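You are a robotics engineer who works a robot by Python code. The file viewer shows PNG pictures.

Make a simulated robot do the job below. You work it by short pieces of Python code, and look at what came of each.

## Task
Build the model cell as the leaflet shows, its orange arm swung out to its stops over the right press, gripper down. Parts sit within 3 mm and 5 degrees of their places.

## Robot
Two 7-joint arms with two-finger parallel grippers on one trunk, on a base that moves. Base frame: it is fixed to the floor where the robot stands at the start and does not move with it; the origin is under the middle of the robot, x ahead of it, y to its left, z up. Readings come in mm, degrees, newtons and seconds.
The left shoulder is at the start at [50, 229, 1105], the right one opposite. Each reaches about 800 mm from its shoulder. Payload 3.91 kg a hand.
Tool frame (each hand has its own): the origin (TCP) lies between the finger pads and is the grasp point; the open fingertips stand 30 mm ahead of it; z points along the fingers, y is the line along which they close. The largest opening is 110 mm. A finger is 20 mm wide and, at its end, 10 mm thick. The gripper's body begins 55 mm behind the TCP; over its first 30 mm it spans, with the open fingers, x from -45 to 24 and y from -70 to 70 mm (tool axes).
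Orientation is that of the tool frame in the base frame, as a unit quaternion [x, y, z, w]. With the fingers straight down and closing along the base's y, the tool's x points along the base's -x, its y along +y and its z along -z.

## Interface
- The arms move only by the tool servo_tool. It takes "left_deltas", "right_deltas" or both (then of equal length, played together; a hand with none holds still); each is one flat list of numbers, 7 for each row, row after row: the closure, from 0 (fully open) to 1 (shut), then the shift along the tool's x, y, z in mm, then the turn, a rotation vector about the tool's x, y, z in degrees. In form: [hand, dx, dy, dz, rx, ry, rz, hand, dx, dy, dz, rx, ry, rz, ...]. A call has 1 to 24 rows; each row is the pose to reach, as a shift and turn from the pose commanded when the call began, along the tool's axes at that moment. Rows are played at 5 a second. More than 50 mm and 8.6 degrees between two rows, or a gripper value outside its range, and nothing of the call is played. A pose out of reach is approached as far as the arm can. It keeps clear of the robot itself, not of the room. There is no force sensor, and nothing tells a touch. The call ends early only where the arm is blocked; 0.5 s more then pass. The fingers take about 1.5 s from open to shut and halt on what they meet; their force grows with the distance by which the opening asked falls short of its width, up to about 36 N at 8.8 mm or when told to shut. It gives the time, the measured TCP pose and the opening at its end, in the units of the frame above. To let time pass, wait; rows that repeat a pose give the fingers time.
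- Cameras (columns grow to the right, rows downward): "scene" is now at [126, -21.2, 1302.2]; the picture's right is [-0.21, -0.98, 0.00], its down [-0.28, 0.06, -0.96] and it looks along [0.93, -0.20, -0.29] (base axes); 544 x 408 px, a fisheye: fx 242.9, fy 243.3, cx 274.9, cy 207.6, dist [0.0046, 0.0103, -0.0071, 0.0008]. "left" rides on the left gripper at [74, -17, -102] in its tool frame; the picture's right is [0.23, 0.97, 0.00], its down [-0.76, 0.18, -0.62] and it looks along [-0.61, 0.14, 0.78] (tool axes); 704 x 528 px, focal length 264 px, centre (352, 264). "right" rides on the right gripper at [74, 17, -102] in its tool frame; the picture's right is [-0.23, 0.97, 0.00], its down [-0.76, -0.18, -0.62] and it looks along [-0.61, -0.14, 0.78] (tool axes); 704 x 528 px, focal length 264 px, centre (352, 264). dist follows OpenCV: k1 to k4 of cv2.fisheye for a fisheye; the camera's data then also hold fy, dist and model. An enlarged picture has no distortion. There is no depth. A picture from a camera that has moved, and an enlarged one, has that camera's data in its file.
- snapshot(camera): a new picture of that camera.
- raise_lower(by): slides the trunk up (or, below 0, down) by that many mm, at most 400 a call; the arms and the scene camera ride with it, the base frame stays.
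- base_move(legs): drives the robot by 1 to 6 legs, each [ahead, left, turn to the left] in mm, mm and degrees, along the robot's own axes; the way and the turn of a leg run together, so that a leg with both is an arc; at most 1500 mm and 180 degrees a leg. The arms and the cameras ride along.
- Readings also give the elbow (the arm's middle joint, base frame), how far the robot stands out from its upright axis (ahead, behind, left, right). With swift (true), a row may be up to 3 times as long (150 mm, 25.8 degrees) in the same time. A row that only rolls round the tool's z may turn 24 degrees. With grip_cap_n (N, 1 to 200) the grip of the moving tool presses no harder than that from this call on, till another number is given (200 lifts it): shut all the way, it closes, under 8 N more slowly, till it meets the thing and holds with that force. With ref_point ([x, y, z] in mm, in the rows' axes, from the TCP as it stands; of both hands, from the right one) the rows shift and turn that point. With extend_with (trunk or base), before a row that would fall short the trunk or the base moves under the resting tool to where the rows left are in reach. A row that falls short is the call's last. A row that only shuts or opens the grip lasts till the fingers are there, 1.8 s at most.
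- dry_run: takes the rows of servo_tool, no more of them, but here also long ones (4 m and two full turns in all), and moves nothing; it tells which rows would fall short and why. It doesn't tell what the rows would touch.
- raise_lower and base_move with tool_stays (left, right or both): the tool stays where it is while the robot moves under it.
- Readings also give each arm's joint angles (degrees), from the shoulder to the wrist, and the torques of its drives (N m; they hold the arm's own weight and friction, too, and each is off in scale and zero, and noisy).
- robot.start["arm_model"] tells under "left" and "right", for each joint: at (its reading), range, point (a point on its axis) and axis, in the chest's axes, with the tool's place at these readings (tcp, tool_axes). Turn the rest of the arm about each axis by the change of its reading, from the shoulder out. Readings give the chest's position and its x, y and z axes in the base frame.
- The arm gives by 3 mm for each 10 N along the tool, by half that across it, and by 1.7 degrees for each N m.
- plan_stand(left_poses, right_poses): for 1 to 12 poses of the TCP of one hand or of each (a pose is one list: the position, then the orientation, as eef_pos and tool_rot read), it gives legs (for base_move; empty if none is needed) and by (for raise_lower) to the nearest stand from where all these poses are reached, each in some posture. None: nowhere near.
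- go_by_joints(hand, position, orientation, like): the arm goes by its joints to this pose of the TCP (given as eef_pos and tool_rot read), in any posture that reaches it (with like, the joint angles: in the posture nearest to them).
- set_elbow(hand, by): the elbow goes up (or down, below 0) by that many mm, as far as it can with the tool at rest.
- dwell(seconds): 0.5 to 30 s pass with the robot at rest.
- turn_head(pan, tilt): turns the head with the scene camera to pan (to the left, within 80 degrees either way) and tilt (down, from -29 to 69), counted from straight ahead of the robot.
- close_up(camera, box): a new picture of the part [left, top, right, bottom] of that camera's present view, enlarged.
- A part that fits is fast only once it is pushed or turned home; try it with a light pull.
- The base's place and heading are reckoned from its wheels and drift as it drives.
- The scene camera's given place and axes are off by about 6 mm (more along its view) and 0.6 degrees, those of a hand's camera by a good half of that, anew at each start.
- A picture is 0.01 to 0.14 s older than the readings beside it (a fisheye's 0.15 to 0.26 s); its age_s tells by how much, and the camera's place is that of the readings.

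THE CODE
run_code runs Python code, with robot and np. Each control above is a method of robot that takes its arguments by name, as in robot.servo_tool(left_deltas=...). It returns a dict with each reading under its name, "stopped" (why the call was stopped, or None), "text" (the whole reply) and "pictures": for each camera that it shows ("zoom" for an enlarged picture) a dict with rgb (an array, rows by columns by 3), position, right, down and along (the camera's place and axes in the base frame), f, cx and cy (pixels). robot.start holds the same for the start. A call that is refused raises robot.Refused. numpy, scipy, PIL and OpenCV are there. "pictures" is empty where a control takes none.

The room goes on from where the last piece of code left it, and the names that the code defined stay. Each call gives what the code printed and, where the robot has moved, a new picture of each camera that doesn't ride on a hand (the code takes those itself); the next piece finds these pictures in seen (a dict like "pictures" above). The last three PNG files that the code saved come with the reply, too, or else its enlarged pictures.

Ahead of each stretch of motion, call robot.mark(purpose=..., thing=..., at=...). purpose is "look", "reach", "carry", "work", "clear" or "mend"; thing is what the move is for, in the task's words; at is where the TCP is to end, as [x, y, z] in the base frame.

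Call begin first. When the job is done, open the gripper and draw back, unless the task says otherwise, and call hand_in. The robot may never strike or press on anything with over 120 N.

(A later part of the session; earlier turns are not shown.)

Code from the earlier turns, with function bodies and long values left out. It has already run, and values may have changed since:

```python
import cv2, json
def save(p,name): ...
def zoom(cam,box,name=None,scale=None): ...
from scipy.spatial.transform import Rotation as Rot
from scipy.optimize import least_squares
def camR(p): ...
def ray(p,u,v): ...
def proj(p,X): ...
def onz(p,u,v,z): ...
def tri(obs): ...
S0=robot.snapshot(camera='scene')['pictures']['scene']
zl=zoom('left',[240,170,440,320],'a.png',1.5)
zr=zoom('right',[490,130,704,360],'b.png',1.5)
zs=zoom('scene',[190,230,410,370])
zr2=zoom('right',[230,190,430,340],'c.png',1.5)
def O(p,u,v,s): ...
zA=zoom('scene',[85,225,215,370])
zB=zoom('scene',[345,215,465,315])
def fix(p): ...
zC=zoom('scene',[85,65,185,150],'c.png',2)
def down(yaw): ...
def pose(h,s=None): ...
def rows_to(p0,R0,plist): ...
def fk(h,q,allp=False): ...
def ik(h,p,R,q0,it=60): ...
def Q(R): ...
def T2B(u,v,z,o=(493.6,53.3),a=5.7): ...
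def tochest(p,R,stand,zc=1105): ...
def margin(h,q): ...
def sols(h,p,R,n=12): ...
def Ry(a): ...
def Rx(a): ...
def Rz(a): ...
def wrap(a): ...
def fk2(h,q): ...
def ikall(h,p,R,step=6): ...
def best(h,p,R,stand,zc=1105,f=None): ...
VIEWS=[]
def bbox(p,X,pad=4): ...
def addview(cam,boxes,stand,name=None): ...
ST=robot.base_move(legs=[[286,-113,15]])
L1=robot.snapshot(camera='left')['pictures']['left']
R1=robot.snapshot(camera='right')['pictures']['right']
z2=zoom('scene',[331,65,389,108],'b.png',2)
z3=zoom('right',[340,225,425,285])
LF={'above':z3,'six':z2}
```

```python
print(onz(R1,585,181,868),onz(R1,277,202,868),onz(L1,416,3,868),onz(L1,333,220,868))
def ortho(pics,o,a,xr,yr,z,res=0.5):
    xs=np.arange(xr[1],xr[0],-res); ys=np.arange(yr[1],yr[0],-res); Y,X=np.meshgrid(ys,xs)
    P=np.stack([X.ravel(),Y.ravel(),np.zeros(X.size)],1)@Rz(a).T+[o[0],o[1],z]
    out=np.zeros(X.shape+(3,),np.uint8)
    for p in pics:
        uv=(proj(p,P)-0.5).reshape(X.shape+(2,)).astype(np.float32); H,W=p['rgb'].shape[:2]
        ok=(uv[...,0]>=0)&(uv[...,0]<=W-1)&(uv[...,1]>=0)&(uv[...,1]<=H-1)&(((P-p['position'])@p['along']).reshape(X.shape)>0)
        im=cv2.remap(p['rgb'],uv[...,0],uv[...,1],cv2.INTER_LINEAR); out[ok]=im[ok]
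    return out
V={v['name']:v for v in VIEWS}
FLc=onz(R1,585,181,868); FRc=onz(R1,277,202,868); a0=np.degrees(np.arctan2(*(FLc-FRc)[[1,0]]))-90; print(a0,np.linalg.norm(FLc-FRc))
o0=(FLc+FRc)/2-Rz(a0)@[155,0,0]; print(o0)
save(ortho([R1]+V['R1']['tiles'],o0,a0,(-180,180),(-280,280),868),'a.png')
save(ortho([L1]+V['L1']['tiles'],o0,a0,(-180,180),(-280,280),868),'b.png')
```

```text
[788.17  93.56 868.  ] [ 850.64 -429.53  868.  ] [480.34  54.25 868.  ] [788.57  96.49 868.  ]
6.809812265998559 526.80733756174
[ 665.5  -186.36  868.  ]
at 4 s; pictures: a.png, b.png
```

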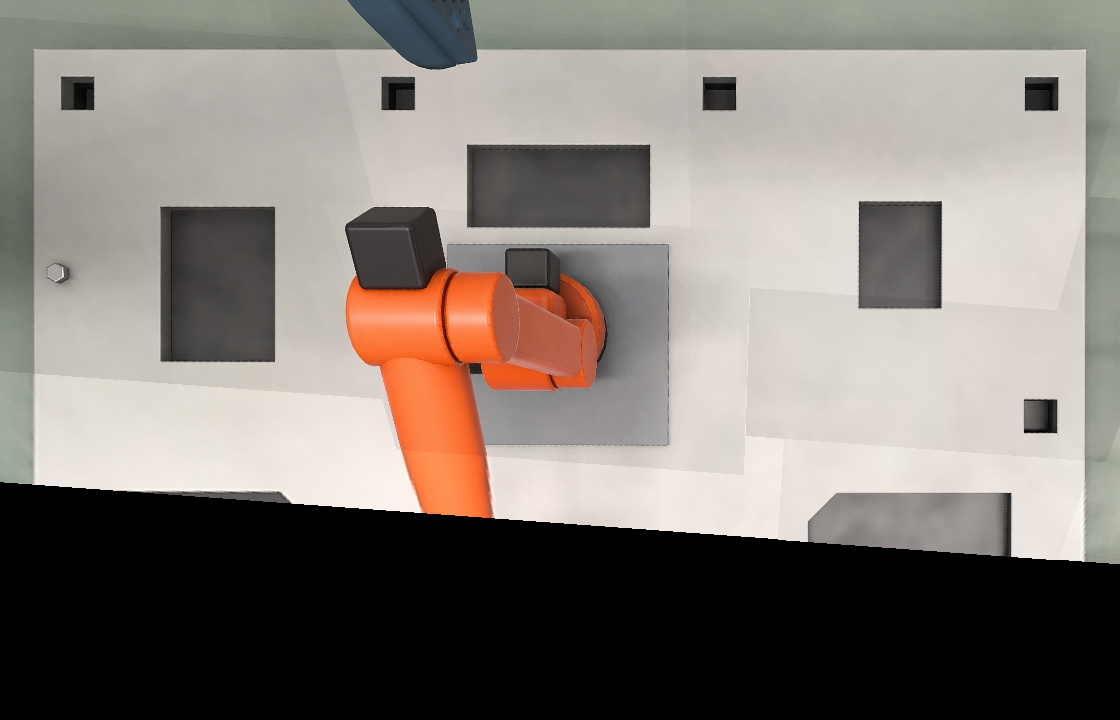

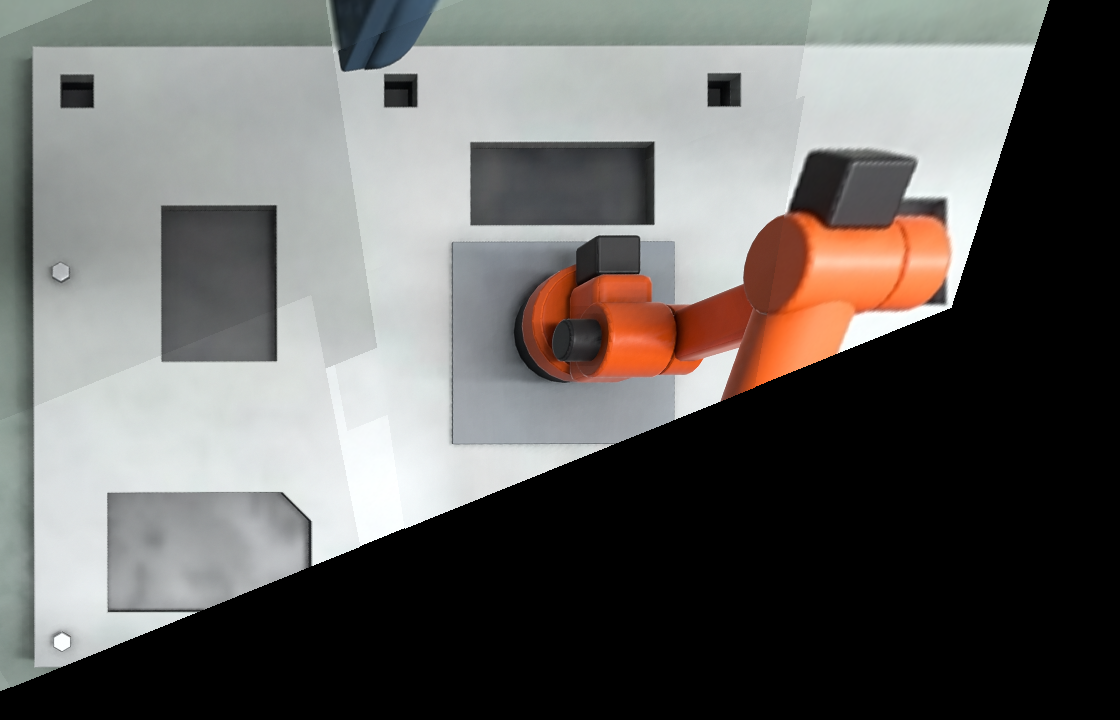

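```python
from scipy.ndimage import map_coordinates, gaussian_filter1d
PD=dict(hx=155,hy=263,hs=16.5,hX=133.2,hp=160.7,
        a0=-0.7,a1=76.5,a2=142.5,a3=199.5, b0=66.5,b1=107.5,b2=45.7, c0=26,c1=79.3,c2=-191,c3=-149.5, p0=-125.7,p1=-66.3,p2=124.3,p3=226,pc=14.5)
PK=list(PD)
def rect(x0,x1,y0,y1): return [(x0,y0),(x1,y0),(x1,y1),(x0,y1)]   # ccw
def holes(D): return [(D['hX'],1.5*D['hp']),(D['hX'],.5*D['hp']),(D['hX'],-.5*D['hp']),(D['hX'],-1.5*D['hp']),(D['hX']-D['hp'],-1.5*D['hp'])]
def plate_polys(D):
    P={}
    for i,(x,y) in enumerate(holes(D)): s=D['hs']/2; P['h%d'%(i+1)]=rect(x-s,x+s,y-s,y+s)
    P['portal']=rect(D['a0'],D['a1'],D['a2'],D['a3']); P['back']=rect(D['b0'],D['b1'],-D['b2'],D['b2']); P['cab']=rect(D['c0'],D['c1'],D['c2'],D['c3'])
    x0,x1,y0,y1,c=D['p0'],D['p1'],D['p2'],D['p3'],D['pc']
    P['pl']=[(x0+c,y0),(x1-c,y0),(x1,y0+c),(x1,y1),(x0,y1),(x0,y0+c)]
    P['pr']=[(x,-y) for x,y in P['pl']][::-1]
    P['out']=rect(-D['hx'],D['hx'],-D['hy'],D['hy'])[::-1]
    return P
def plate_segs(D):
    S={}
    for n,p in plate_polys(D).items():
        for i in range(len(p)): S[(n,i)]=np.array([list(p[i])+[0],list(p[(i+1)%len(p)])+[0]],float)
    return S   # white lies on the right of each segment (seen from above)
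def corr(p,d):
    q=dict(p); Rc=camR(p); q['position']=p['position']+Rc@d[:3]; Rn=Rc@Rot.from_rotvec(np.radians(d[3:6])).as_matrix()
    q['right'],q['down'],q['along']=Rn.T; return q
def with_pose(p,c):
    q=dict(p)
    for k in ('position','right','down','along'): q[k]=c[k]
    return q
def sample(im,xy):
    return np.stack([map_coordinates(im[...,k].astype(np.float32),[xy[...,1]-.5,xy[...,0]-.5],order=1,mode='nearest') for k in range(3)],-1)
def white_edges(p,A,B,nin,wmm,spacing=3.0):
    # nin: 3D unit vector towards the dark side
    L=np.linalg.norm(B-A); n=int(np.clip(L/spacing,4,14)); m=min(2.0/L,.25); ts=np.linspace(m,1-m,n); X=A+ts[:,None]*(B-A)
    if (((X-p['position'])@p['along'])<20).any(): return []
    H,W=p['rgb'].shape[:2]; uv=proj(p,X); tg=proj(p,X+(B-A)/L)-uv; nn=proj(p,X+nin)-uv; out=[]
    for k in range(n):
        t=tg[k]/np.linalg.norm(tg[k]); nv=np.array([-t[1],t[0]]); sc=nn[k]@nv
        if sc<0: nv=-nv; sc=-sc
        w=wmm*sc+4
        e=[uv[k]+nv*w,uv[k]-nv*w]
        if min(x[0] for x in e)<2 or min(x[1] for x in e)<2 or max(x[0] for x in e)>W-2 or max(x[1] for x in e)>H-2: continue
        s=np.arange(-w,w,.25); xy=uv[k]+s[:,None,None]*nv+np.arange(-2,3)[None,:,None]*t
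        c=sample(p['rgb'],xy).mean(1); g=c.mean(1); d=-gaussian_filter1d(g,2.5,order=1); d[:12]=0; d[-12:]=0
        i=int(np.argmax(d))
        if i<14 or i>len(s)-15: continue
        wv=c[max(i-18,0):i-10].mean(0); dk=c[i+6:i+14].mean(0)
        if wv.mean()<110 or (wv.max()-wv.min())>0.14*wv.max() or dk.mean()>wv.mean()*0.86 or (dk.max()-dk.min())>42: continue
        ww=np.clip(d[i-6:i+7]-0.3*d[i],0,None); s0=(ww*s[i-6:i+7]).sum()/ww.sum(); q=uv[k]+s0*nv
        out.append([(q[0]-p['cx'])/p['f'],(q[1]-p['cy'])/p['f'],1.])
    return out
def P2W(pp,X): return np.array(X,float)@Rz(pp[2]).T+[pp[0],pp[1],pp[3]]
def plate_obs(v,c,pp,D,wmm,skip=()):
    obs={}
    for key,s in plate_segs(D).items():
        if key[0] in skip: continue
        A,B=P2W(pp,s); t=(B-A)/np.linalg.norm(B-A); nin=np.cross([0,0,1],t); o=[]
        for p in v['tiles']+([v['full']] if v.get('usefull') else []):
            pc=with_pose(p,c)
            if key[0]=='out':
                k=int(np.linalg.norm(B-A)//60)
                for j in range(k): o+=white_edges(pc,A+(B-A)*j/k,A+(B-A)*(j+1)/k,nin,wmm,12)
            else: o+=white_edges(pc,A,B,nin,wmm)
        if len(o)>=3: obs[key]=np.array(o)
    return obs
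def line_res(c,A,B,o):
    Rc=camR(c); a=(A-c['position'])@Rc; b=(B-c['position'])@Rc; n=np.cross(a,b); n/=np.linalg.norm(n)
    return (o@n)/np.linalg.norm(o,axis=1)*1000   # mrad
def view_res(c,pp,S,obs):
    return np.concatenate([line_res(c,*P2W(pp,S[k]),o) for k,o in obs.items()]) if obs else np.zeros(0)
def fit_view(v,c,pp,D,ws=(7,3,1.2),skip=(),sig=(10,1.)):
    S=plate_segs(D); d=np.zeros(6)
    for w in ws:
        obs=plate_obs(v,corr(c,d),pp,D,w,skip)
        f=lambda x: np.r_[view_res(corr(c,x),pp,S,obs)/0.4,x[:3]/sig[0],x[3:]/sig[1]]
        d=least_squares(f,d,loss='soft_l1' if w>2 else 'cauchy').x
    r=view_res(corr(c,d),pp,S,obs); return d,obs,r
PP={0:np.r_[T2B(155,-263,0)[:2],5.9,868.],1:np.array([665.5,-186.4,6.8,868.])}
for v in VIEWS:
    d,obs,r=fit_view(v,v['full'],PP[v['stand']],PD); v['obs']=obs; v['d0']=d
    print(v['name'],d,len(r),np.median(np.abs(r)).round(2),sorted(set(k[0] for k in obs)))
save(np.zeros((8,8,3),np.uint8),'a.png')
```

```text
L0 [-1.07 -0.23  3.84  0.16 -0.06  0.41] 272 0.23 ['back', 'h5', 'out', 'pl', 'portal', 'pr']
R0 [-0.69 -1.24  1.71 -0.1   0.05  0.22] 240 0.29 ['cab', 'h5', 'out', 'pl', 'portal', 'pr']
S1 [ 0.3   1.46  6.6   0.43 -0.25  0.26] 629 0.19 ['back', 'cab', 'h1', 'h2', 'h4', 'h5', 'out', 'pl', 'portal', 'pr']
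L1 [-2.4   3.33  3.33  0.62  0.17  0.26] 313 0.15 ['back', 'h1', 'h2', 'h3', 'out', 'pl', 'portal']
R1 [-1.23  2.49  1.43  0.37  0.08  0.  ] 440 0.26 ['back', 'cab', 'h1', 'h2', 'h3', 'h4', 'h5', 'out', 'portal', 'pr']
S2 [-2.01  3.03  5.96  0.43 -0.12  0.12] 544 0.16 ['back', 'cab', 'h1', 'h2', 'h3', 'h4', 'h5', 'out', 'pl', 'portal', 'pr']
at 4 s; pictures: a.png
```

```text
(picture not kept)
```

```python
CAL={c:np.zeros(6) for c in ('left','right','scene')}
def blank(): save(np.zeros((4,4,3),np.uint8),'z.png')
def vcam(v,noise=True):
    c=corr(v['full'],CAL[v['cam']])
    return corr(c,v['dn']) if noise and 'dn' in v else c
def BA(fitD=True,views=None,verbose=True,sp=0.7,sr=0.06):
    global PD
    views=views or [v for v in VIEWS if v.get('obs')]; stands=sorted(PP); cams=list(CAL)
    x0=np.r_[np.concatenate([CAL[c] for c in cams]),np.concatenate([PP[s][:3] for s in stands]),PP[stands[0]][3],[PD[k] for k in PK],np.concatenate([v.get('dn',np.zeros(6)) for v in views])]
    n1=18;n2=n1+3*len(stands);n3=n2+1+len(PK); D0=np.array([PD[k] for k in PK])
    def un(x): return {c:x[6*i:6*i+6] for i,c in enumerate(cams)},{s:np.r_[x[n1+3*i:n1+3*i+3],x[n2]] for i,s in enumerate(stands)},dict(zip(PK,x[n2+1:n3])),x[n3:].reshape(-1,6)
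    def f(x):
        C,P,D,N=un(x); S=plate_segs(D); r=[]
        for v,dn in zip(views,N):
            r.append(view_res(corr(corr(v['full'],C[v['cam']]),dn),P[v['stand']],S,v['obs'])/1.2); r.append(np.r_[dn[:3]/sp,dn[3:]/sr]*1.0)
        for c in cams: k=1 if c=='scene' else .55; r.append(np.r_[C[c][:3]/(4.5*k),C[c][3:]/(.45*k)])
        r.append((x[n2+1:n3]-D0)/(5 if fitD else .001))
        return np.concatenate(r)
    from scipy.sparse import lil_matrix
    r0=f(x0); J=lil_matrix((len(r0),len(x0)),dtype=int); J[:,:n3]=1; i=0
    for k,v in enumerate(views):
        m=sum(len(o) for o in v['obs'].values())+6; J[i:i+m,n3+6*k:n3+6*k+6]=1; i+=m
    from scipy.optimize._numdiff import approx_derivative, group_columns
    gr=group_columns(J); x=x0.copy()
    isob=np.concatenate([np.r_[np.ones(sum(len(o) for o in v['obs'].values())),np.zeros(6)] for v in views]+[np.zeros(18+len(PK))])>0
    for it in range(4):
        r=f(x); Jm=approx_derivative(f,x,method='2-point',abs_step=1e-4,sparsity=(J,gr)).toarray()
        w=np.where(isob,1/(1+(r/(0.5 if it else 3))**2),1.); Hm=Jm.T@(Jm*w[:,None]); x=x-np.linalg.solve(Hm,Jm.T@(w*r))
    C,P,D,N=un(x); sd=np.sqrt(np.diag(np.linalg.inv(Hm)))
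    CAL.update(C); PP.update(P); PD=D
    for v,dn in zip(views,N): v['dn']=dn
    if verbose:
        for i,c in enumerate(cams): print(c,C[c],'+-',sd[6*i:6*i+6])
        print(P,sd[n1:n2+1]); print({k:round(float(x),2) for k,x in D.items()})
        for v in views[-8:]: print(v['name'],v['dn'],np.median(np.abs(view_res(vcam(v),PP[v['stand']],plate_segs(PD),v['obs']))).round(2))
import time; t=time.time(); BA(); print(time.time()-t)
for v in VIEWS: v['obs']=plate_obs(v,vcam(v),PP[v['stand']],PD,1.0)
BA()
```

```text
left [ 0.67  0.06  0.78  0.29 -0.03  0.17] +- [1.88 1.76 1.7  0.08 0.11 0.13]
right [-1.05  0.93 -1.41  0.17  0.23 -0.01] +- [1.99 1.77 1.71 0.08 0.11 0.13]
scene [-0.73  2.16  2.99  0.39 -0.25  0.07] +- [1.89 2.06 1.76 0.05 0.1  0.14]
{0: array([ 670.52, -190.49,    6.17,  871.62]), 1: array([ 664.47, -185.45,    6.82,  871.62])} [3.18 2.1  0.16 1.85 1.75 0.16 3.16]
{'hx': 153.57, 'hy': 262.06, 'hs': 16.48, 'hX': 131.72, 'hp': 160.06, 'a0': -1.94, 'a1': 75.18, 'a2': 141.51, 'a3': 198.67, 'b0': 65.11, 'b1': 106.21, 'b2': 45.57, 'c0': 25.14, 'c1': 78.23, 'c2': -190.64, 'c3': -149.5, 'p0': -125.87, 'p1': -66.79, 'p2': 124.51, 'p3': 225.64, 'pc': 14.31}
L0 [ 0.33 -0.49  0.23  0.03  0.    0.04] 0.11
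R0 [ 0.08  0.1   0.03  0.    0.02 -0.02] 0.05
S1 [ 0.28 -0.16  0.22  0.    0.01  0.01] 0.09
L1 [-0.28  0.5  -0.17 -0.01 -0.   -0.03] 0.07
R1 [-0.17 -0.03 -0.14  0.01 -0.01  0.02] 0.06
S2 [-0.3   0.22 -0.15  0.   -0.02 -0.01] 0.06
3.3887531757354736
left [ 0.38 -0.08  0.72  0.29 -0.03  0.17] +- [1.88 1.76 1.7  0.08 0.11 0.13]
right [-0.66  0.84 -1.48  0.18  0.23 -0.01] +- [1.99 1.77 1.71 0.08 0.11 0.13]
scene [-0.5   1.77  3.09  0.39 -0.25  0.07] +- [1.89 2.06 1.76 0.05 0.1  0.14]
{0: array([ 669.4 , -190.36,    6.17,  872.68]), 1: array([ 664.22, -185.33,    6.82,  872.68])} [3.18 2.09 0.16 1.85 1.75 0.16 3.16]
{'hx': 153.14, 'hy': 261.4, 'hs': 16.44, 'hX': 131.36, 'hp': 159.66, 'a0': -1.96, 'a1': 74.96, 'a2': 141.16, 'a3': 198.17, 'b0': 64.92, 'b1': 105.91, 'b2': 45.46, 'c0': 25.04, 'c1': 78.0, 'c2': -190.16, 'c3': -149.12, 'p0': -125.57, 'p1': -66.65, 'p2': 124.2, 'p3': 225.07, 'pc': 14.28}
L0 [ 0.33 -0.5   0.22  0.03  0.    0.04] 0.11
R0 [ 0.09  0.12  0.02  0.    0.02 -0.03] 0.05
S1 [ 0.28 -0.17  0.21  0.    0.01  0.01] 0.09
L1 [-0.3   0.49 -0.16 -0.01 -0.   -0.03] 0.07
R1 [-0.14 -0.06 -0.14  0.01 -0.01  0.02] 0.06
S2 [-0.29  0.21 -0.14  0.   -0.02 -0.01] 0.06
at 4 s; pictures: none, as the robot has not moved
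```

```python
def toP(c,pp):
    q=dict(c); R=Rz(pp[2]).T; q['position']=R@(c['position']-[pp[0],pp[1],pp[3]])
    for k in ('right','down','along'): q[k]=R@c[k]
    return q
def inP(v,p=None): 
    c=toP(vcam(v),PP[v['stand']]); return c if p is None else with_pose(p,c)
V={v['name']:v for v in VIEWS}
v=dict(cam='scene',stand=0,full=S0,tiles=[zs,zB],name='S0'); d,obs,r=fit_view(v,vcam(v),PP[0],PD); v['obs']=obs; VIEWS.append(v); V['S0']=v; BA(verbose=False)
sB=inP(V['S0'],zB); r2=inP(V['R0'],zr2); ss=inP(V['S0'],zs); rr=inP(V['R0'],zr)
print('post1 top',tri([O(sB,483,450,2),O(r2,251,596,1.5)]))
print('post2 top',tri([O(sB,554,433,2),O(r2,142,625,1.5)]))
print('post1 foot NR',tri([O(sB,473,643,2),O(r2,277,404,1.5)]))
print('rack NL top',tri([O(sB,446,678,2),O(r2,332,360,1.5)]))
print('rack NL bot',tri([O(sB,443,707,2),O(r2,336,336,1.5)]))
za=zoom('right',[0,0,260,210],'a.png',1.5); rA=inP(V['R1'],za)
zb=zoom('scene',[436,140,544,240],'b.png',2); sb=inP(V['S2'],zb)
zc_=zoom('scene',[325,105,435,275],'c.png',2); sc_=inP(V['S2'],zc_)
```

```text
post1 top (array([-117.09, -331.25,   94.24]), [0.24, 0.24])
post2 top (array([-116.8 , -374.89,   94.53]), [0.29, 0.29])
post1 foot NR (array([-125.8 , -338.63,   -4.45]), [0.64, 0.64])
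rack NL top (array([-137.38, -308.9 ,   -6.88]), [0.26, 0.26])
rack NL bot (array([-138.12, -309.71,  -22.3 ]), [0.24, 0.24])
at 4 s; pictures: a.png, b.png, c.png
```

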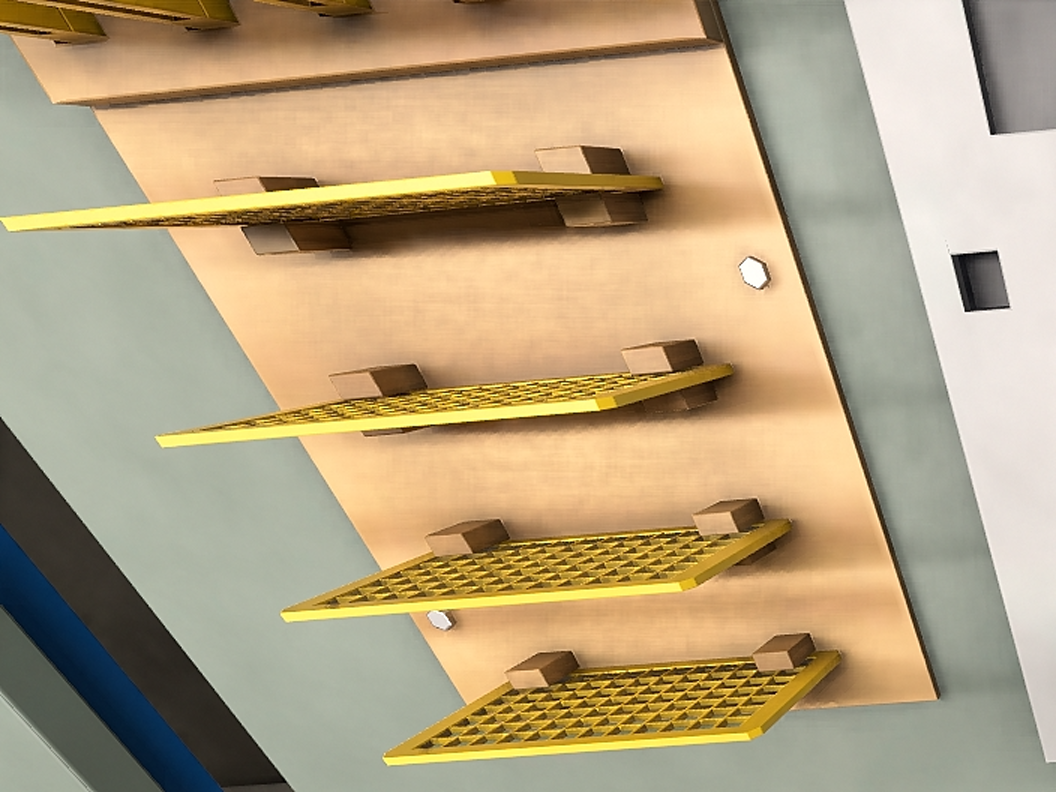

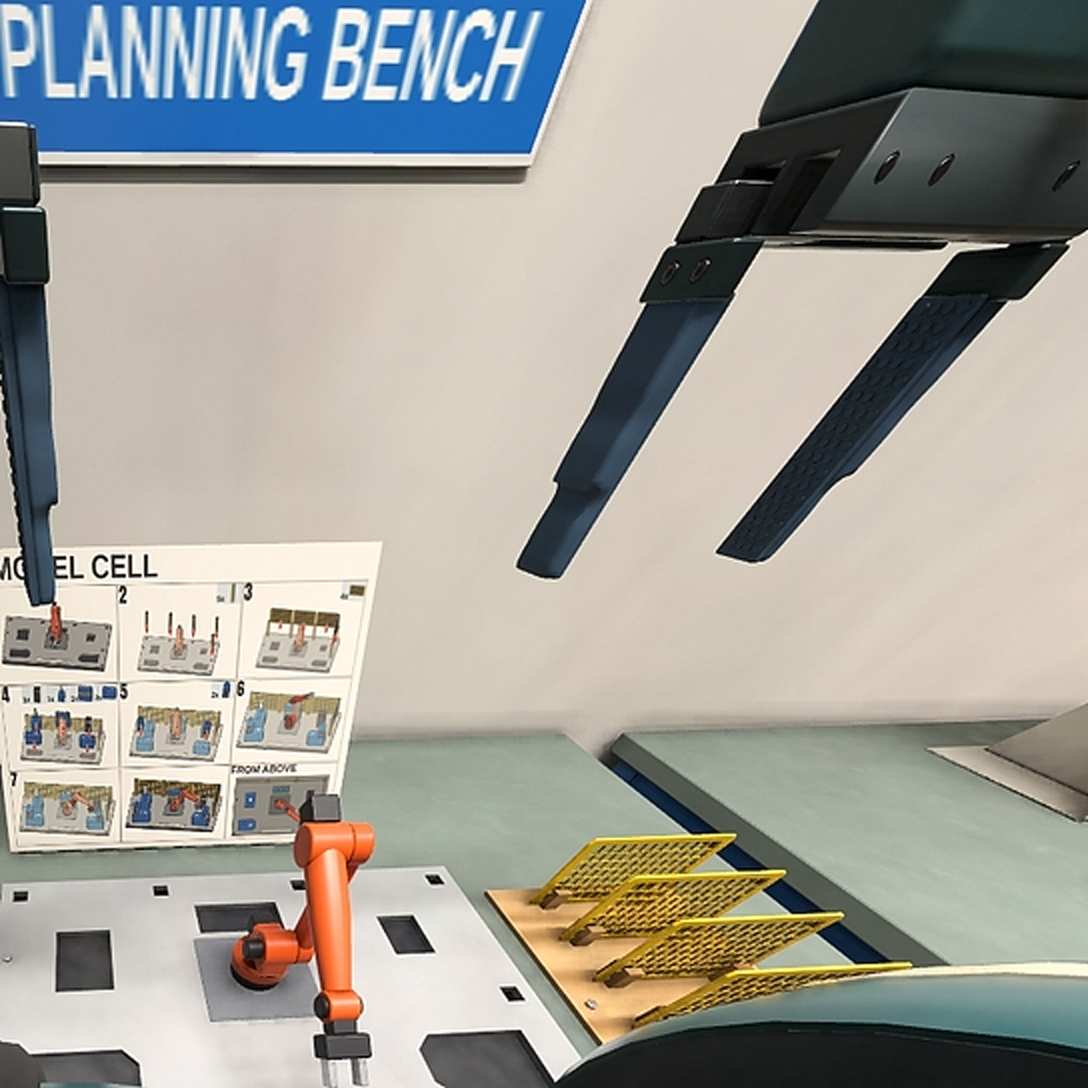

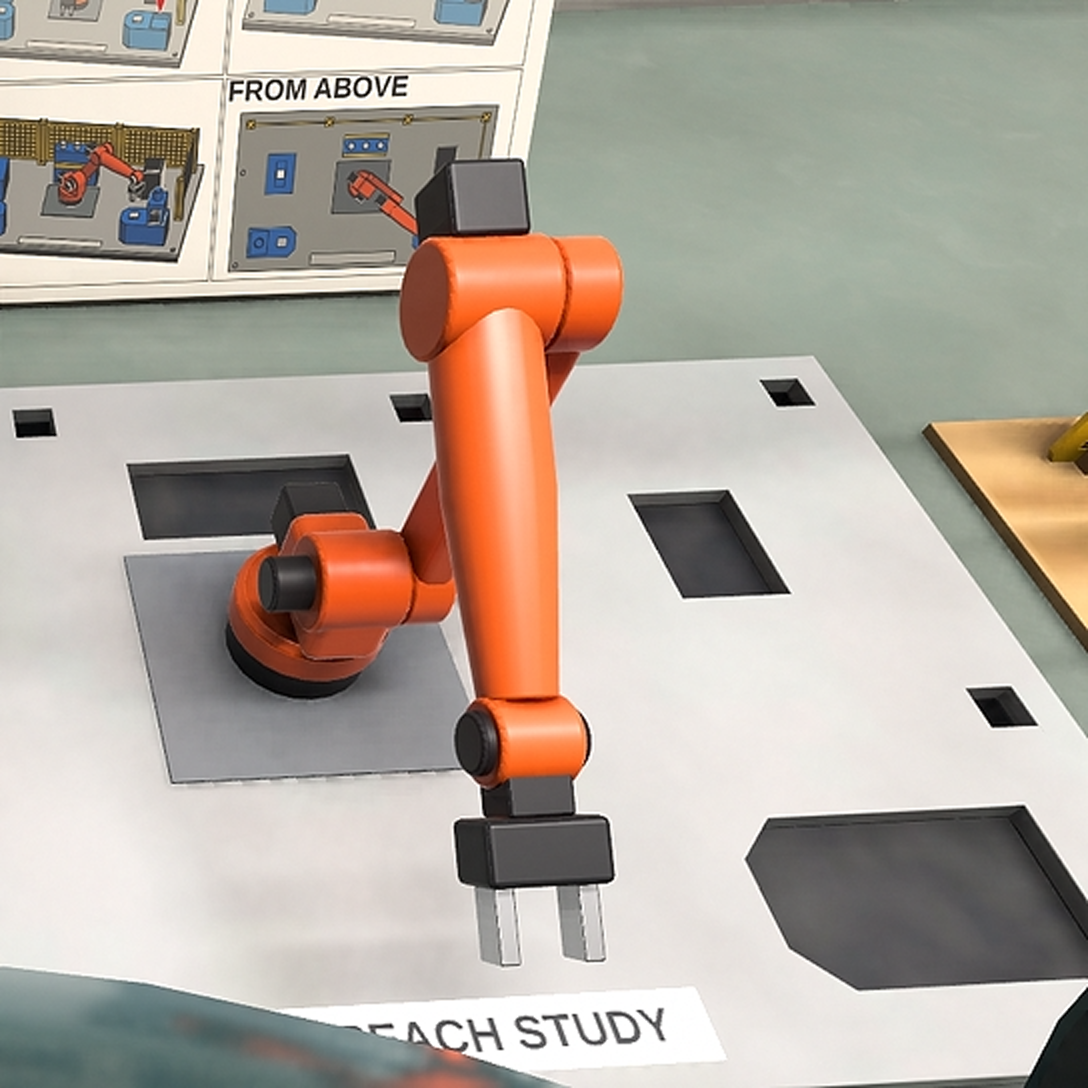

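```python
R1p=inP(V['R1']); L1p=inP(V['L1']); S2p=inP(V['S2']); S0p=inP(V['S0'])
PAN0=[]
for n,a,b,c,d in (('pan1',(497,177),(403,426),(4,224),(611,383)),('pan2',(600,404),(313,376),(157,441),(516,338)),('pan3',(682,587),(237,333),(283,617),(431,299)),('pan4',(750,737),(169,294),(385,762),(356,265))):
    A=tri([O(rA,*a,1.5),O(sB,*b,2)]); B=tri([O(rA,*c,1.5),O(sB,*d,2)]); print(n,A,B); PAN0.append((A[0],B[0]))
print('pan bottom left',tri([O(rA,660,177,1.5),O(sB,370,581,2)]),tri([O(rA,730,364,1.5),O(sB,287,522,2)]))
print('motor top',tri([O(sc_,455,161,2),O(ss,456,185,2)]),tri([O(sc_,524,160,2),O(ss,480,181,2)]))
print('finger tip',tri([O(sc_,597,961,2),O(ss,593,458,2)]))
print('leaflet BR',tri([O(R1p,341,230,1),O(ss,530,273,2)]),'BL',tri([O(R1p,560,218,1),O(ss,91,347,2),O(L1p,320,246,1)]))
print('leaflet TR',tri([O(sb,382,541,2),O(S0p,297,183,1)]),'TL',tri([O(S2p,219,24,1),O(inP(V['S1']),183,18,1),O(S0p,190,190,1)]))
for k,(u,v_) in enumerate([(483,450),(554,433),(623,417),(688,403),(752,388)]): print(onz(sB,u/2,v_/2,94.3))
```

```text
pan1 (array([ -63.83, -345.1 ,   74.72]), [1.27, 1.27]) (array([ -63.12, -489.3 ,   73.58]), [0.15, 0.15])
pan2 (array([  -9.01, -344.42,   74.99]), [0.68, 0.68]) (array([  -8.74, -489.37,   73.99]), [0.01, 0.01])
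pan3 (array([  45.87, -345.12,   74.44]), [0.58, 0.58]) (array([  46.08, -489.13,   73.9 ]), [0.06, 0.06])
pan4 (array([ 100.56, -344.79,   74.91]), [0.38, 0.38]) (array([ 101.26, -489.94,   73.22]), [0.09, 0.09])
pan bottom left (array([ -64.34, -343.58,  -13.05]), [0.42, 0.42]) (array([  -9.56, -343.56,  -12.85]), [0.5, 0.5])
motor top (array([ 25.62,   4.34, 182.92]), [0.75, 0.75]) (array([ 22.98, -11.92, 184.46]), [0.34, 0.34])
finger tip (array([-144.41,  -10.47,   85.92]), [0.86, 0.86])
leaflet BR (array([ 223.93, -155.84,  -11.62]), [0.09, 0.09]) BL (array([227.55, 259.44, -13.86]), [1.3, 0.64, 1.83])
leaflet TR (array([ 460.32, -200.56,  225.13]), [0.89, 0.89]) TL (array([387.38, 259.17, 243.18]), [2.19, 3.06, 0.89])
[-116.82 -331.29   94.3 ]
[-116.11 -375.47   94.3 ]
[-115.74 -419.86   94.3 ]
[-116.12 -462.36   94.3 ]
[-115.65 -507.12   94.3 ]
at 4 s; pictures: none, as the robot has not moved
```

```python
la=zoom('left',[410,45,580,190],'a.png',1.5); la=inP(V['L1'],la)
lb=zoom('left',[340,230,470,320],'b.png',1.5); lb=inP(V['L1'],lb)
ra=zoom('right',[585,175,704,310],'c.png',1.5); ra=inP(V['R1'],ra)
```

```text
at 4 s; pictures: a.png, b.png, c.png
```

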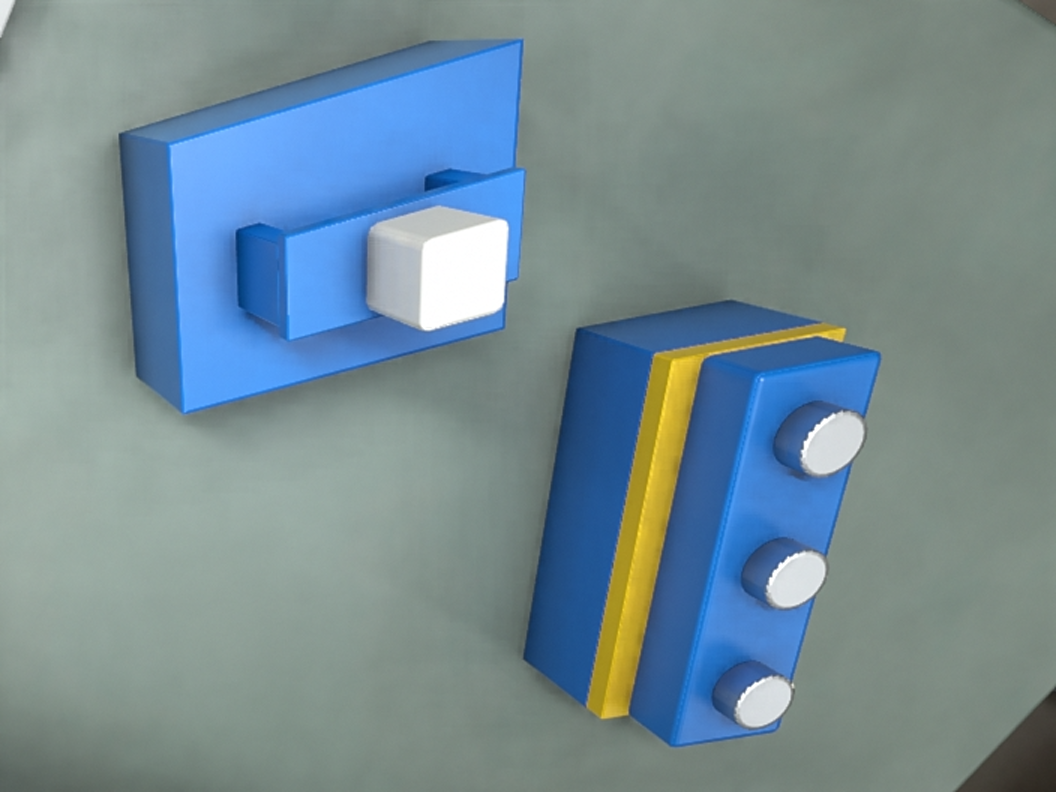

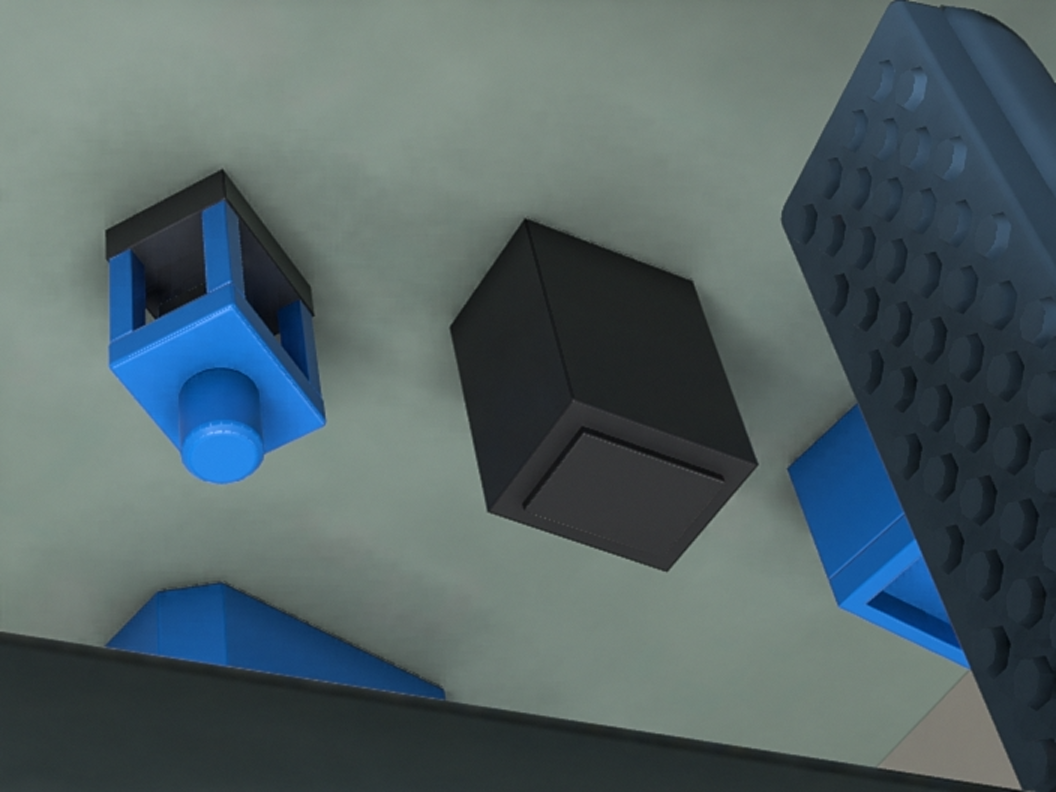

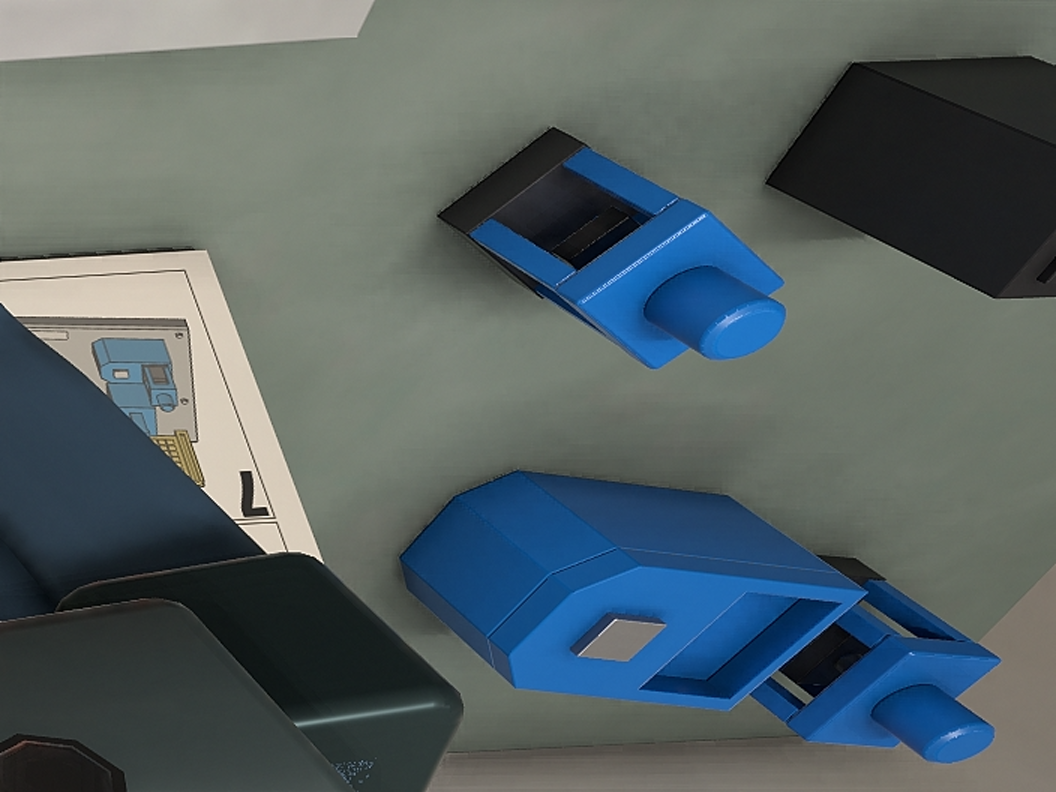

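```python
sa=zoom('scene',[78,215,190,295],'a.png',2); sa=inP(V['S2'],sa)
sd=zoom('scene',[88,92,200,182],'b.png',2); sd=inP(V['S2'],sd)
```

```text
at 4 s; pictures: a.png, b.png
```

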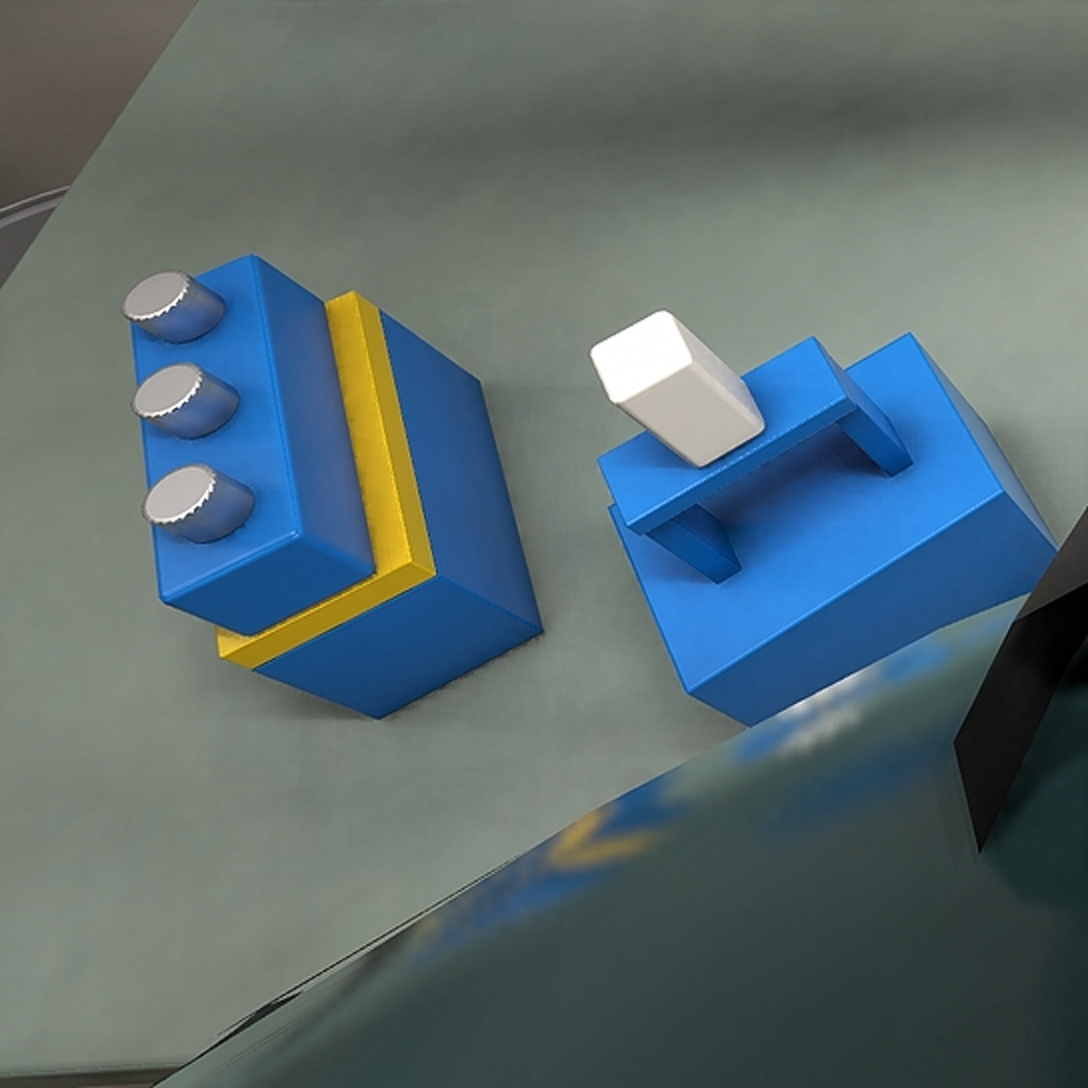

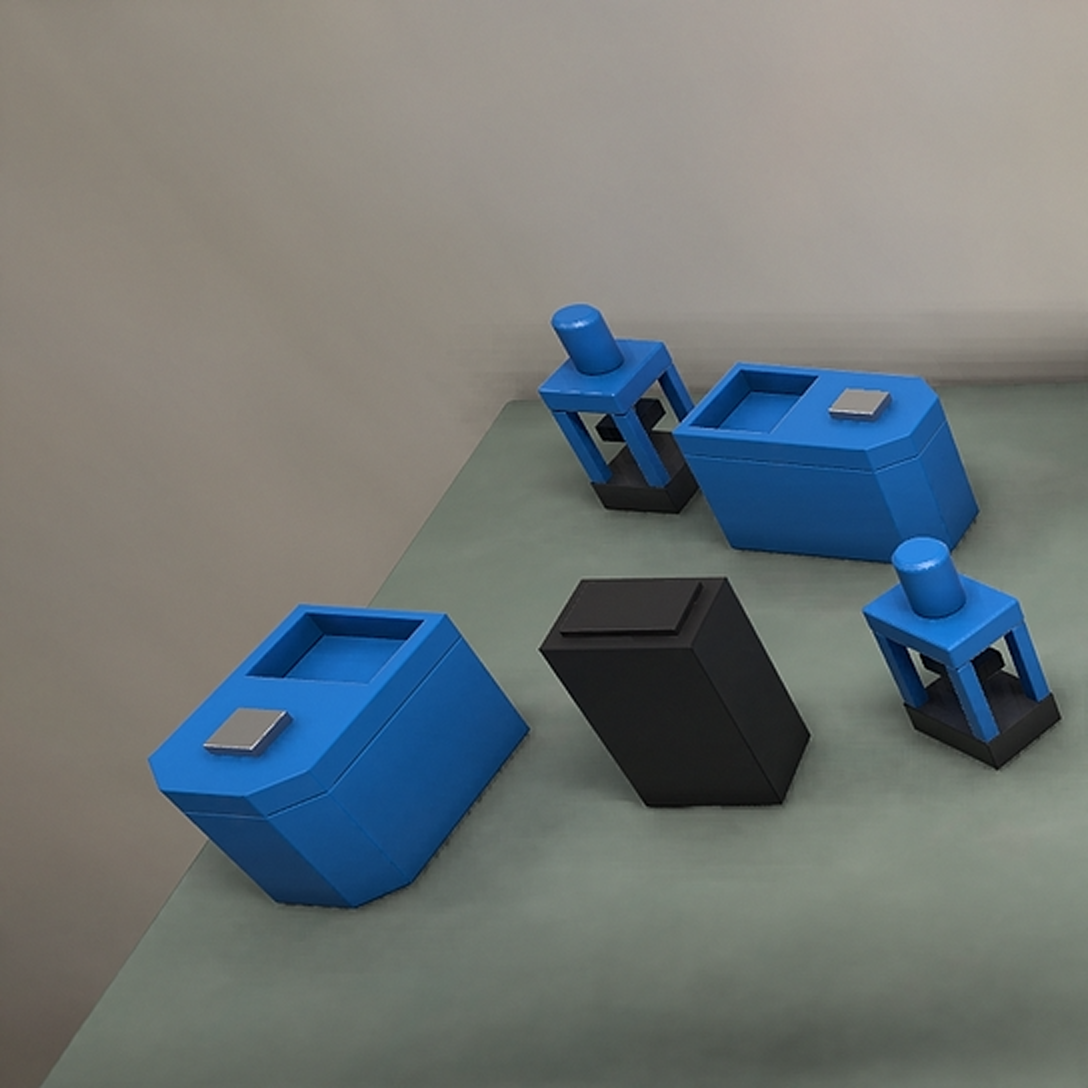

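```python
sA=inP(V['S0'],zA); sC=inP(V['S1'],zC); l0=inP(V['L0'],zl)
def T(n,*o): X,e=tri(list(o)); print(n,X.round(1),e); return X
a=T('portal top near-right',O(sa,1004,491,2),O(la,169,143,1.5),O(sA,894,558,2),O(l0,680,398,1.5))
b=T('portal top near-left',O(sa,690,694,2),O(la,523,40,1.5),O(sA,710,701,2),O(l0,884,303,1.5))
c=T('portal top far-right',O(sa,911,333,2),O(la,184,413,1.5))
d=T('portal top far-left',O(sa,609,506,2),O(la,504,329,1.5),O(sA,644,623,2),O(l0,942,424,1.5))
print(np.linalg.norm(a-b),np.linalg.norm(a-c),(a+b+c+d)/4,np.degrees(np.arctan2(*(a-b+c-d)[[1,0]])))
T('portal bottom nr',O(la,120,133,1.5),O(sA,911,661,2),O(l0,672,316,1.5))
T('beam nr',O(sa,853,398,2),O(la,285,235,1.5));T('beam nl',O(sa,629,526,2),O(la,525,168,1.5));T('beam fr',O(sa,812,336,2),O(la,288,340,1.5))
T('white nr',O(sa,693,362,2),O(la,423,241,1.5));T('white fl',O(sa,590,352,2),O(la,506,310,1.5))
a=T('yel top nr',O(sa,411,560,2),O(la,669,360,1.5),O(sA,507,681,2)); b=T('yel top nl',O(sa,220,657,2),O(la,845,329,1.5),O(sA,370,766,2)); c=T('yel top fr',O(sa,355,291,2),O(la,602,719,1.5),O(sA,446,557,2))
print(np.linalg.norm(a-b),np.linalg.norm(a-c),(b+c)/2,np.degrees(np.arctan2(*(c-a)[[1,0]])))
T('yel bot nr',O(sa,543,632,2),O(la,577,328,1.5),O(sA,535,784,2))
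T('yel upper nr',O(sa,297,535,2),O(la,759,378,1.5));T('yel upper nl',O(sa,161,599,2),O(la,880,353,1.5));T('yel upper fr',O(sa,252,255,2),O(la,672,745,1.5));T('cyl',O(sa,169,391,2),O(la,796,579,1.5))
a=T('blk nr',O(sd,694,649,2),O(lb,573,399,1.5),O(sC,712,600,2));b=T('blk nl',O(sd,539,649,2),O(lb,758,463,1.5),O(sC,582,613,2));c=T('blk fr',O(sd,725,577,2),O(lb,488,511,1.5),O(ra,996,298,1.5));d=T('blk fl',O(sd,582,579,2),O(lb,668,571,1.5))
print(np.linalg.norm(a-b),np.linalg.norm(a-c),(a+b+c+d)/4,np.degrees(np.arctan2(*(a-b+c-d)[[1,0]])))
T('blk bot nr',O(sd,781,804,2),O(lb,526,219,1.5),O(ra,851,63,1.5))
a=T('h1 bot n',O(sd,997,769,2),O(lb,223,170,1.5),O(ra,554,127,1.5)); b=T('h1 bot r',O(sd,1060,719,2),O(lb,106,231,1.5),O(ra,438,216,1.5)); c=T('h1 bot l',O(sd,917,731,2),O(lb,311,288,1.5))
print(np.linalg.norm(a-b),np.linalg.norm(a-c),(b+c)/2,np.degrees(np.arctan2(*(c-a)[[1,0]])))
T('h1 top n',O(sd,946,646,2),O(lb,233,305,1.5),O(ra,707,214,1.5));T('h1 cyl',O(sd,920,554,2),O(lb,222,454,1.5),O(ra,744,330,1.5))
T('h2 top n',O(sd,614,394,2),O(ra,913,652,1.5));T('h2 top l',O(sd,539,390,2),O(ra,1000,659,1.5));T('h2 top r',O(sd,663,342,2),O(ra,806,740,1.5));T('h2 cyl',O(sd,575,317,2),O(ra,960,743,1.5))
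T('B top nl',O(sd,674,435,2),O(ra,868,591,1.5));T('B top fl',O(sd,737,363,2),O(ra,729,709,1.5));T('B top n ch',O(sd,867,451,2),O(ra,638,567,1.5));T('B pad',O(sd,860,402,2),O(ra,622,640,1.5))
T('A top fr',O(sd,446,614,2),O(lb,839,606,1.5),O(sC,472,624,2),O(sA,518,245,2));T('A top fl',O(sd,300,604,2),O(sC,338,632,2),O(sA,416,253,2));T('A ch r',O(sd,313,769,2),O(sC,419,725,2),O(sA,434,326,2));T('A ch n',O(sd,253,795,2),O(sC,367,749,2),O(sA,388,349,2))
```

```text
portal top near-right [-102.9  299.6   35.6] [0.87, 0.37, 0.86, 0.4]
portal top near-left [-146.7  360.6   33.5] [0.48, 0.17, 0.31, 0.22]
portal top far-right [-58.  331.9  33.7] [0.13, 0.13]
portal top far-left [-101.7  392.9   33.9] [0.22, 0.04, 0.09, 0.2]
75.09190494483045 55.388409317962285 [-102.3   346.25   34.18] -54.36153903835236
portal bottom nr [-102.7  299.8  -20.1] [0.17, 0.26, 0.38]
beam nr [-96.3 320.9  72.5] [0.42, 0.42]
beam nl [-124.   359.3   73.5] [0.08, 0.08]
beam fr [-80.8 332.6  74.1] [0.15, 0.15]
white nr [-104.1  335.5  106. ] [0.12, 0.12]
white fl [-100.7  357.2  106. ] [0.24, 0.24]
yel top nr [-111.6  435.9   32. ] [0.45, 0.61, 0.2]
yel top nl [-132.2  470.4   30.9] [0.42, 0.19, 0.26]
yel top fr [-35.7 483.3  31.3] [0.13, 0.15, 0.21]
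40.2746322039357 89.52370807553523 [-83.95 476.88  31.1 ] 32.01367075937816
yel bot nr [-111.9  436.6  -20.2] [0.18, 0.21, 0.04]
yel upper nr [-114.5  443.5   56.2] [0.24, 0.24]
yel upper nl [-128.4  463.8   58.2] [0.35, 0.35]
yel upper fr [-40.3 487.7  57.3] [0.31, 0.31]
cyl [-84.2 476.1  69.2] [0.17, 0.17]
blk nr [181.9 431.9  49.9] [0.23, 0.54, 0.36]
blk nl [181.6 482.5  52.4] [0.1, 0.35, 0.3]
blk fr [219.9 430.3  51.9] [0.31, 0.21, 0.1]
blk fl [220.7 480.9  52.7] [0.08, 0.08]
50.6723117636222 38.112492704036434 [201.   456.39  51.72] -90.30619767003301
blk bot nr [181.3 432.3 -21. ] [0.36, 0.04, 0.34]
h1 bot n [195.6 352.5 -19.9] [0.09, 0.2, 0.16]
h1 bot r [224.8 332.3 -20.3] [0.28, 0.38, 0.12]
h1 bot l [224.6 390.9 -23.8] [0.3, 0.3]
35.45553399396445 48.28389625335242 [224.69 361.63 -22.06] 52.915443414921604
h1 top n [196.4 352.6  35.9] [0.96, 0.61, 0.5]
h1 cyl [222.8 360.5  56.5] [0.12, 0.2, 0.28]
h2 top n [378.3 528.   36.1] [0.18, 0.18]
h2 top l [384.9 562.2  35.4] [0.21, 0.21]
h2 top r [423.  521.   35.3] [0.23, 0.23]
h2 cyl [403.9 541.9  56.3] [0.19, 0.19]
B top nl [349.2 495.7  33.8] [0.34, 0.34]
B top fl [405.4 484.4  34. ] [0.12, 0.12]
B top n ch [333.3 412.6  32.9] [0.21, 0.21]
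B pad [362.8 420.1  37.8] [0.17, 0.17]
A top fr [230.7 544.   33.4] [0.15, 0.11, 0.47, 0.38]
A top fl [238.3 599.4  34.9] [0.18, 0.44, 0.42]
A ch r [144.9 553.6  35.6] [0.22, 1.54, 1.6]
A ch n [137.7 573.1  31.7] [0.37, 0.66, 0.81]
at 4 s; pictures: none, as the robot has not moved
```

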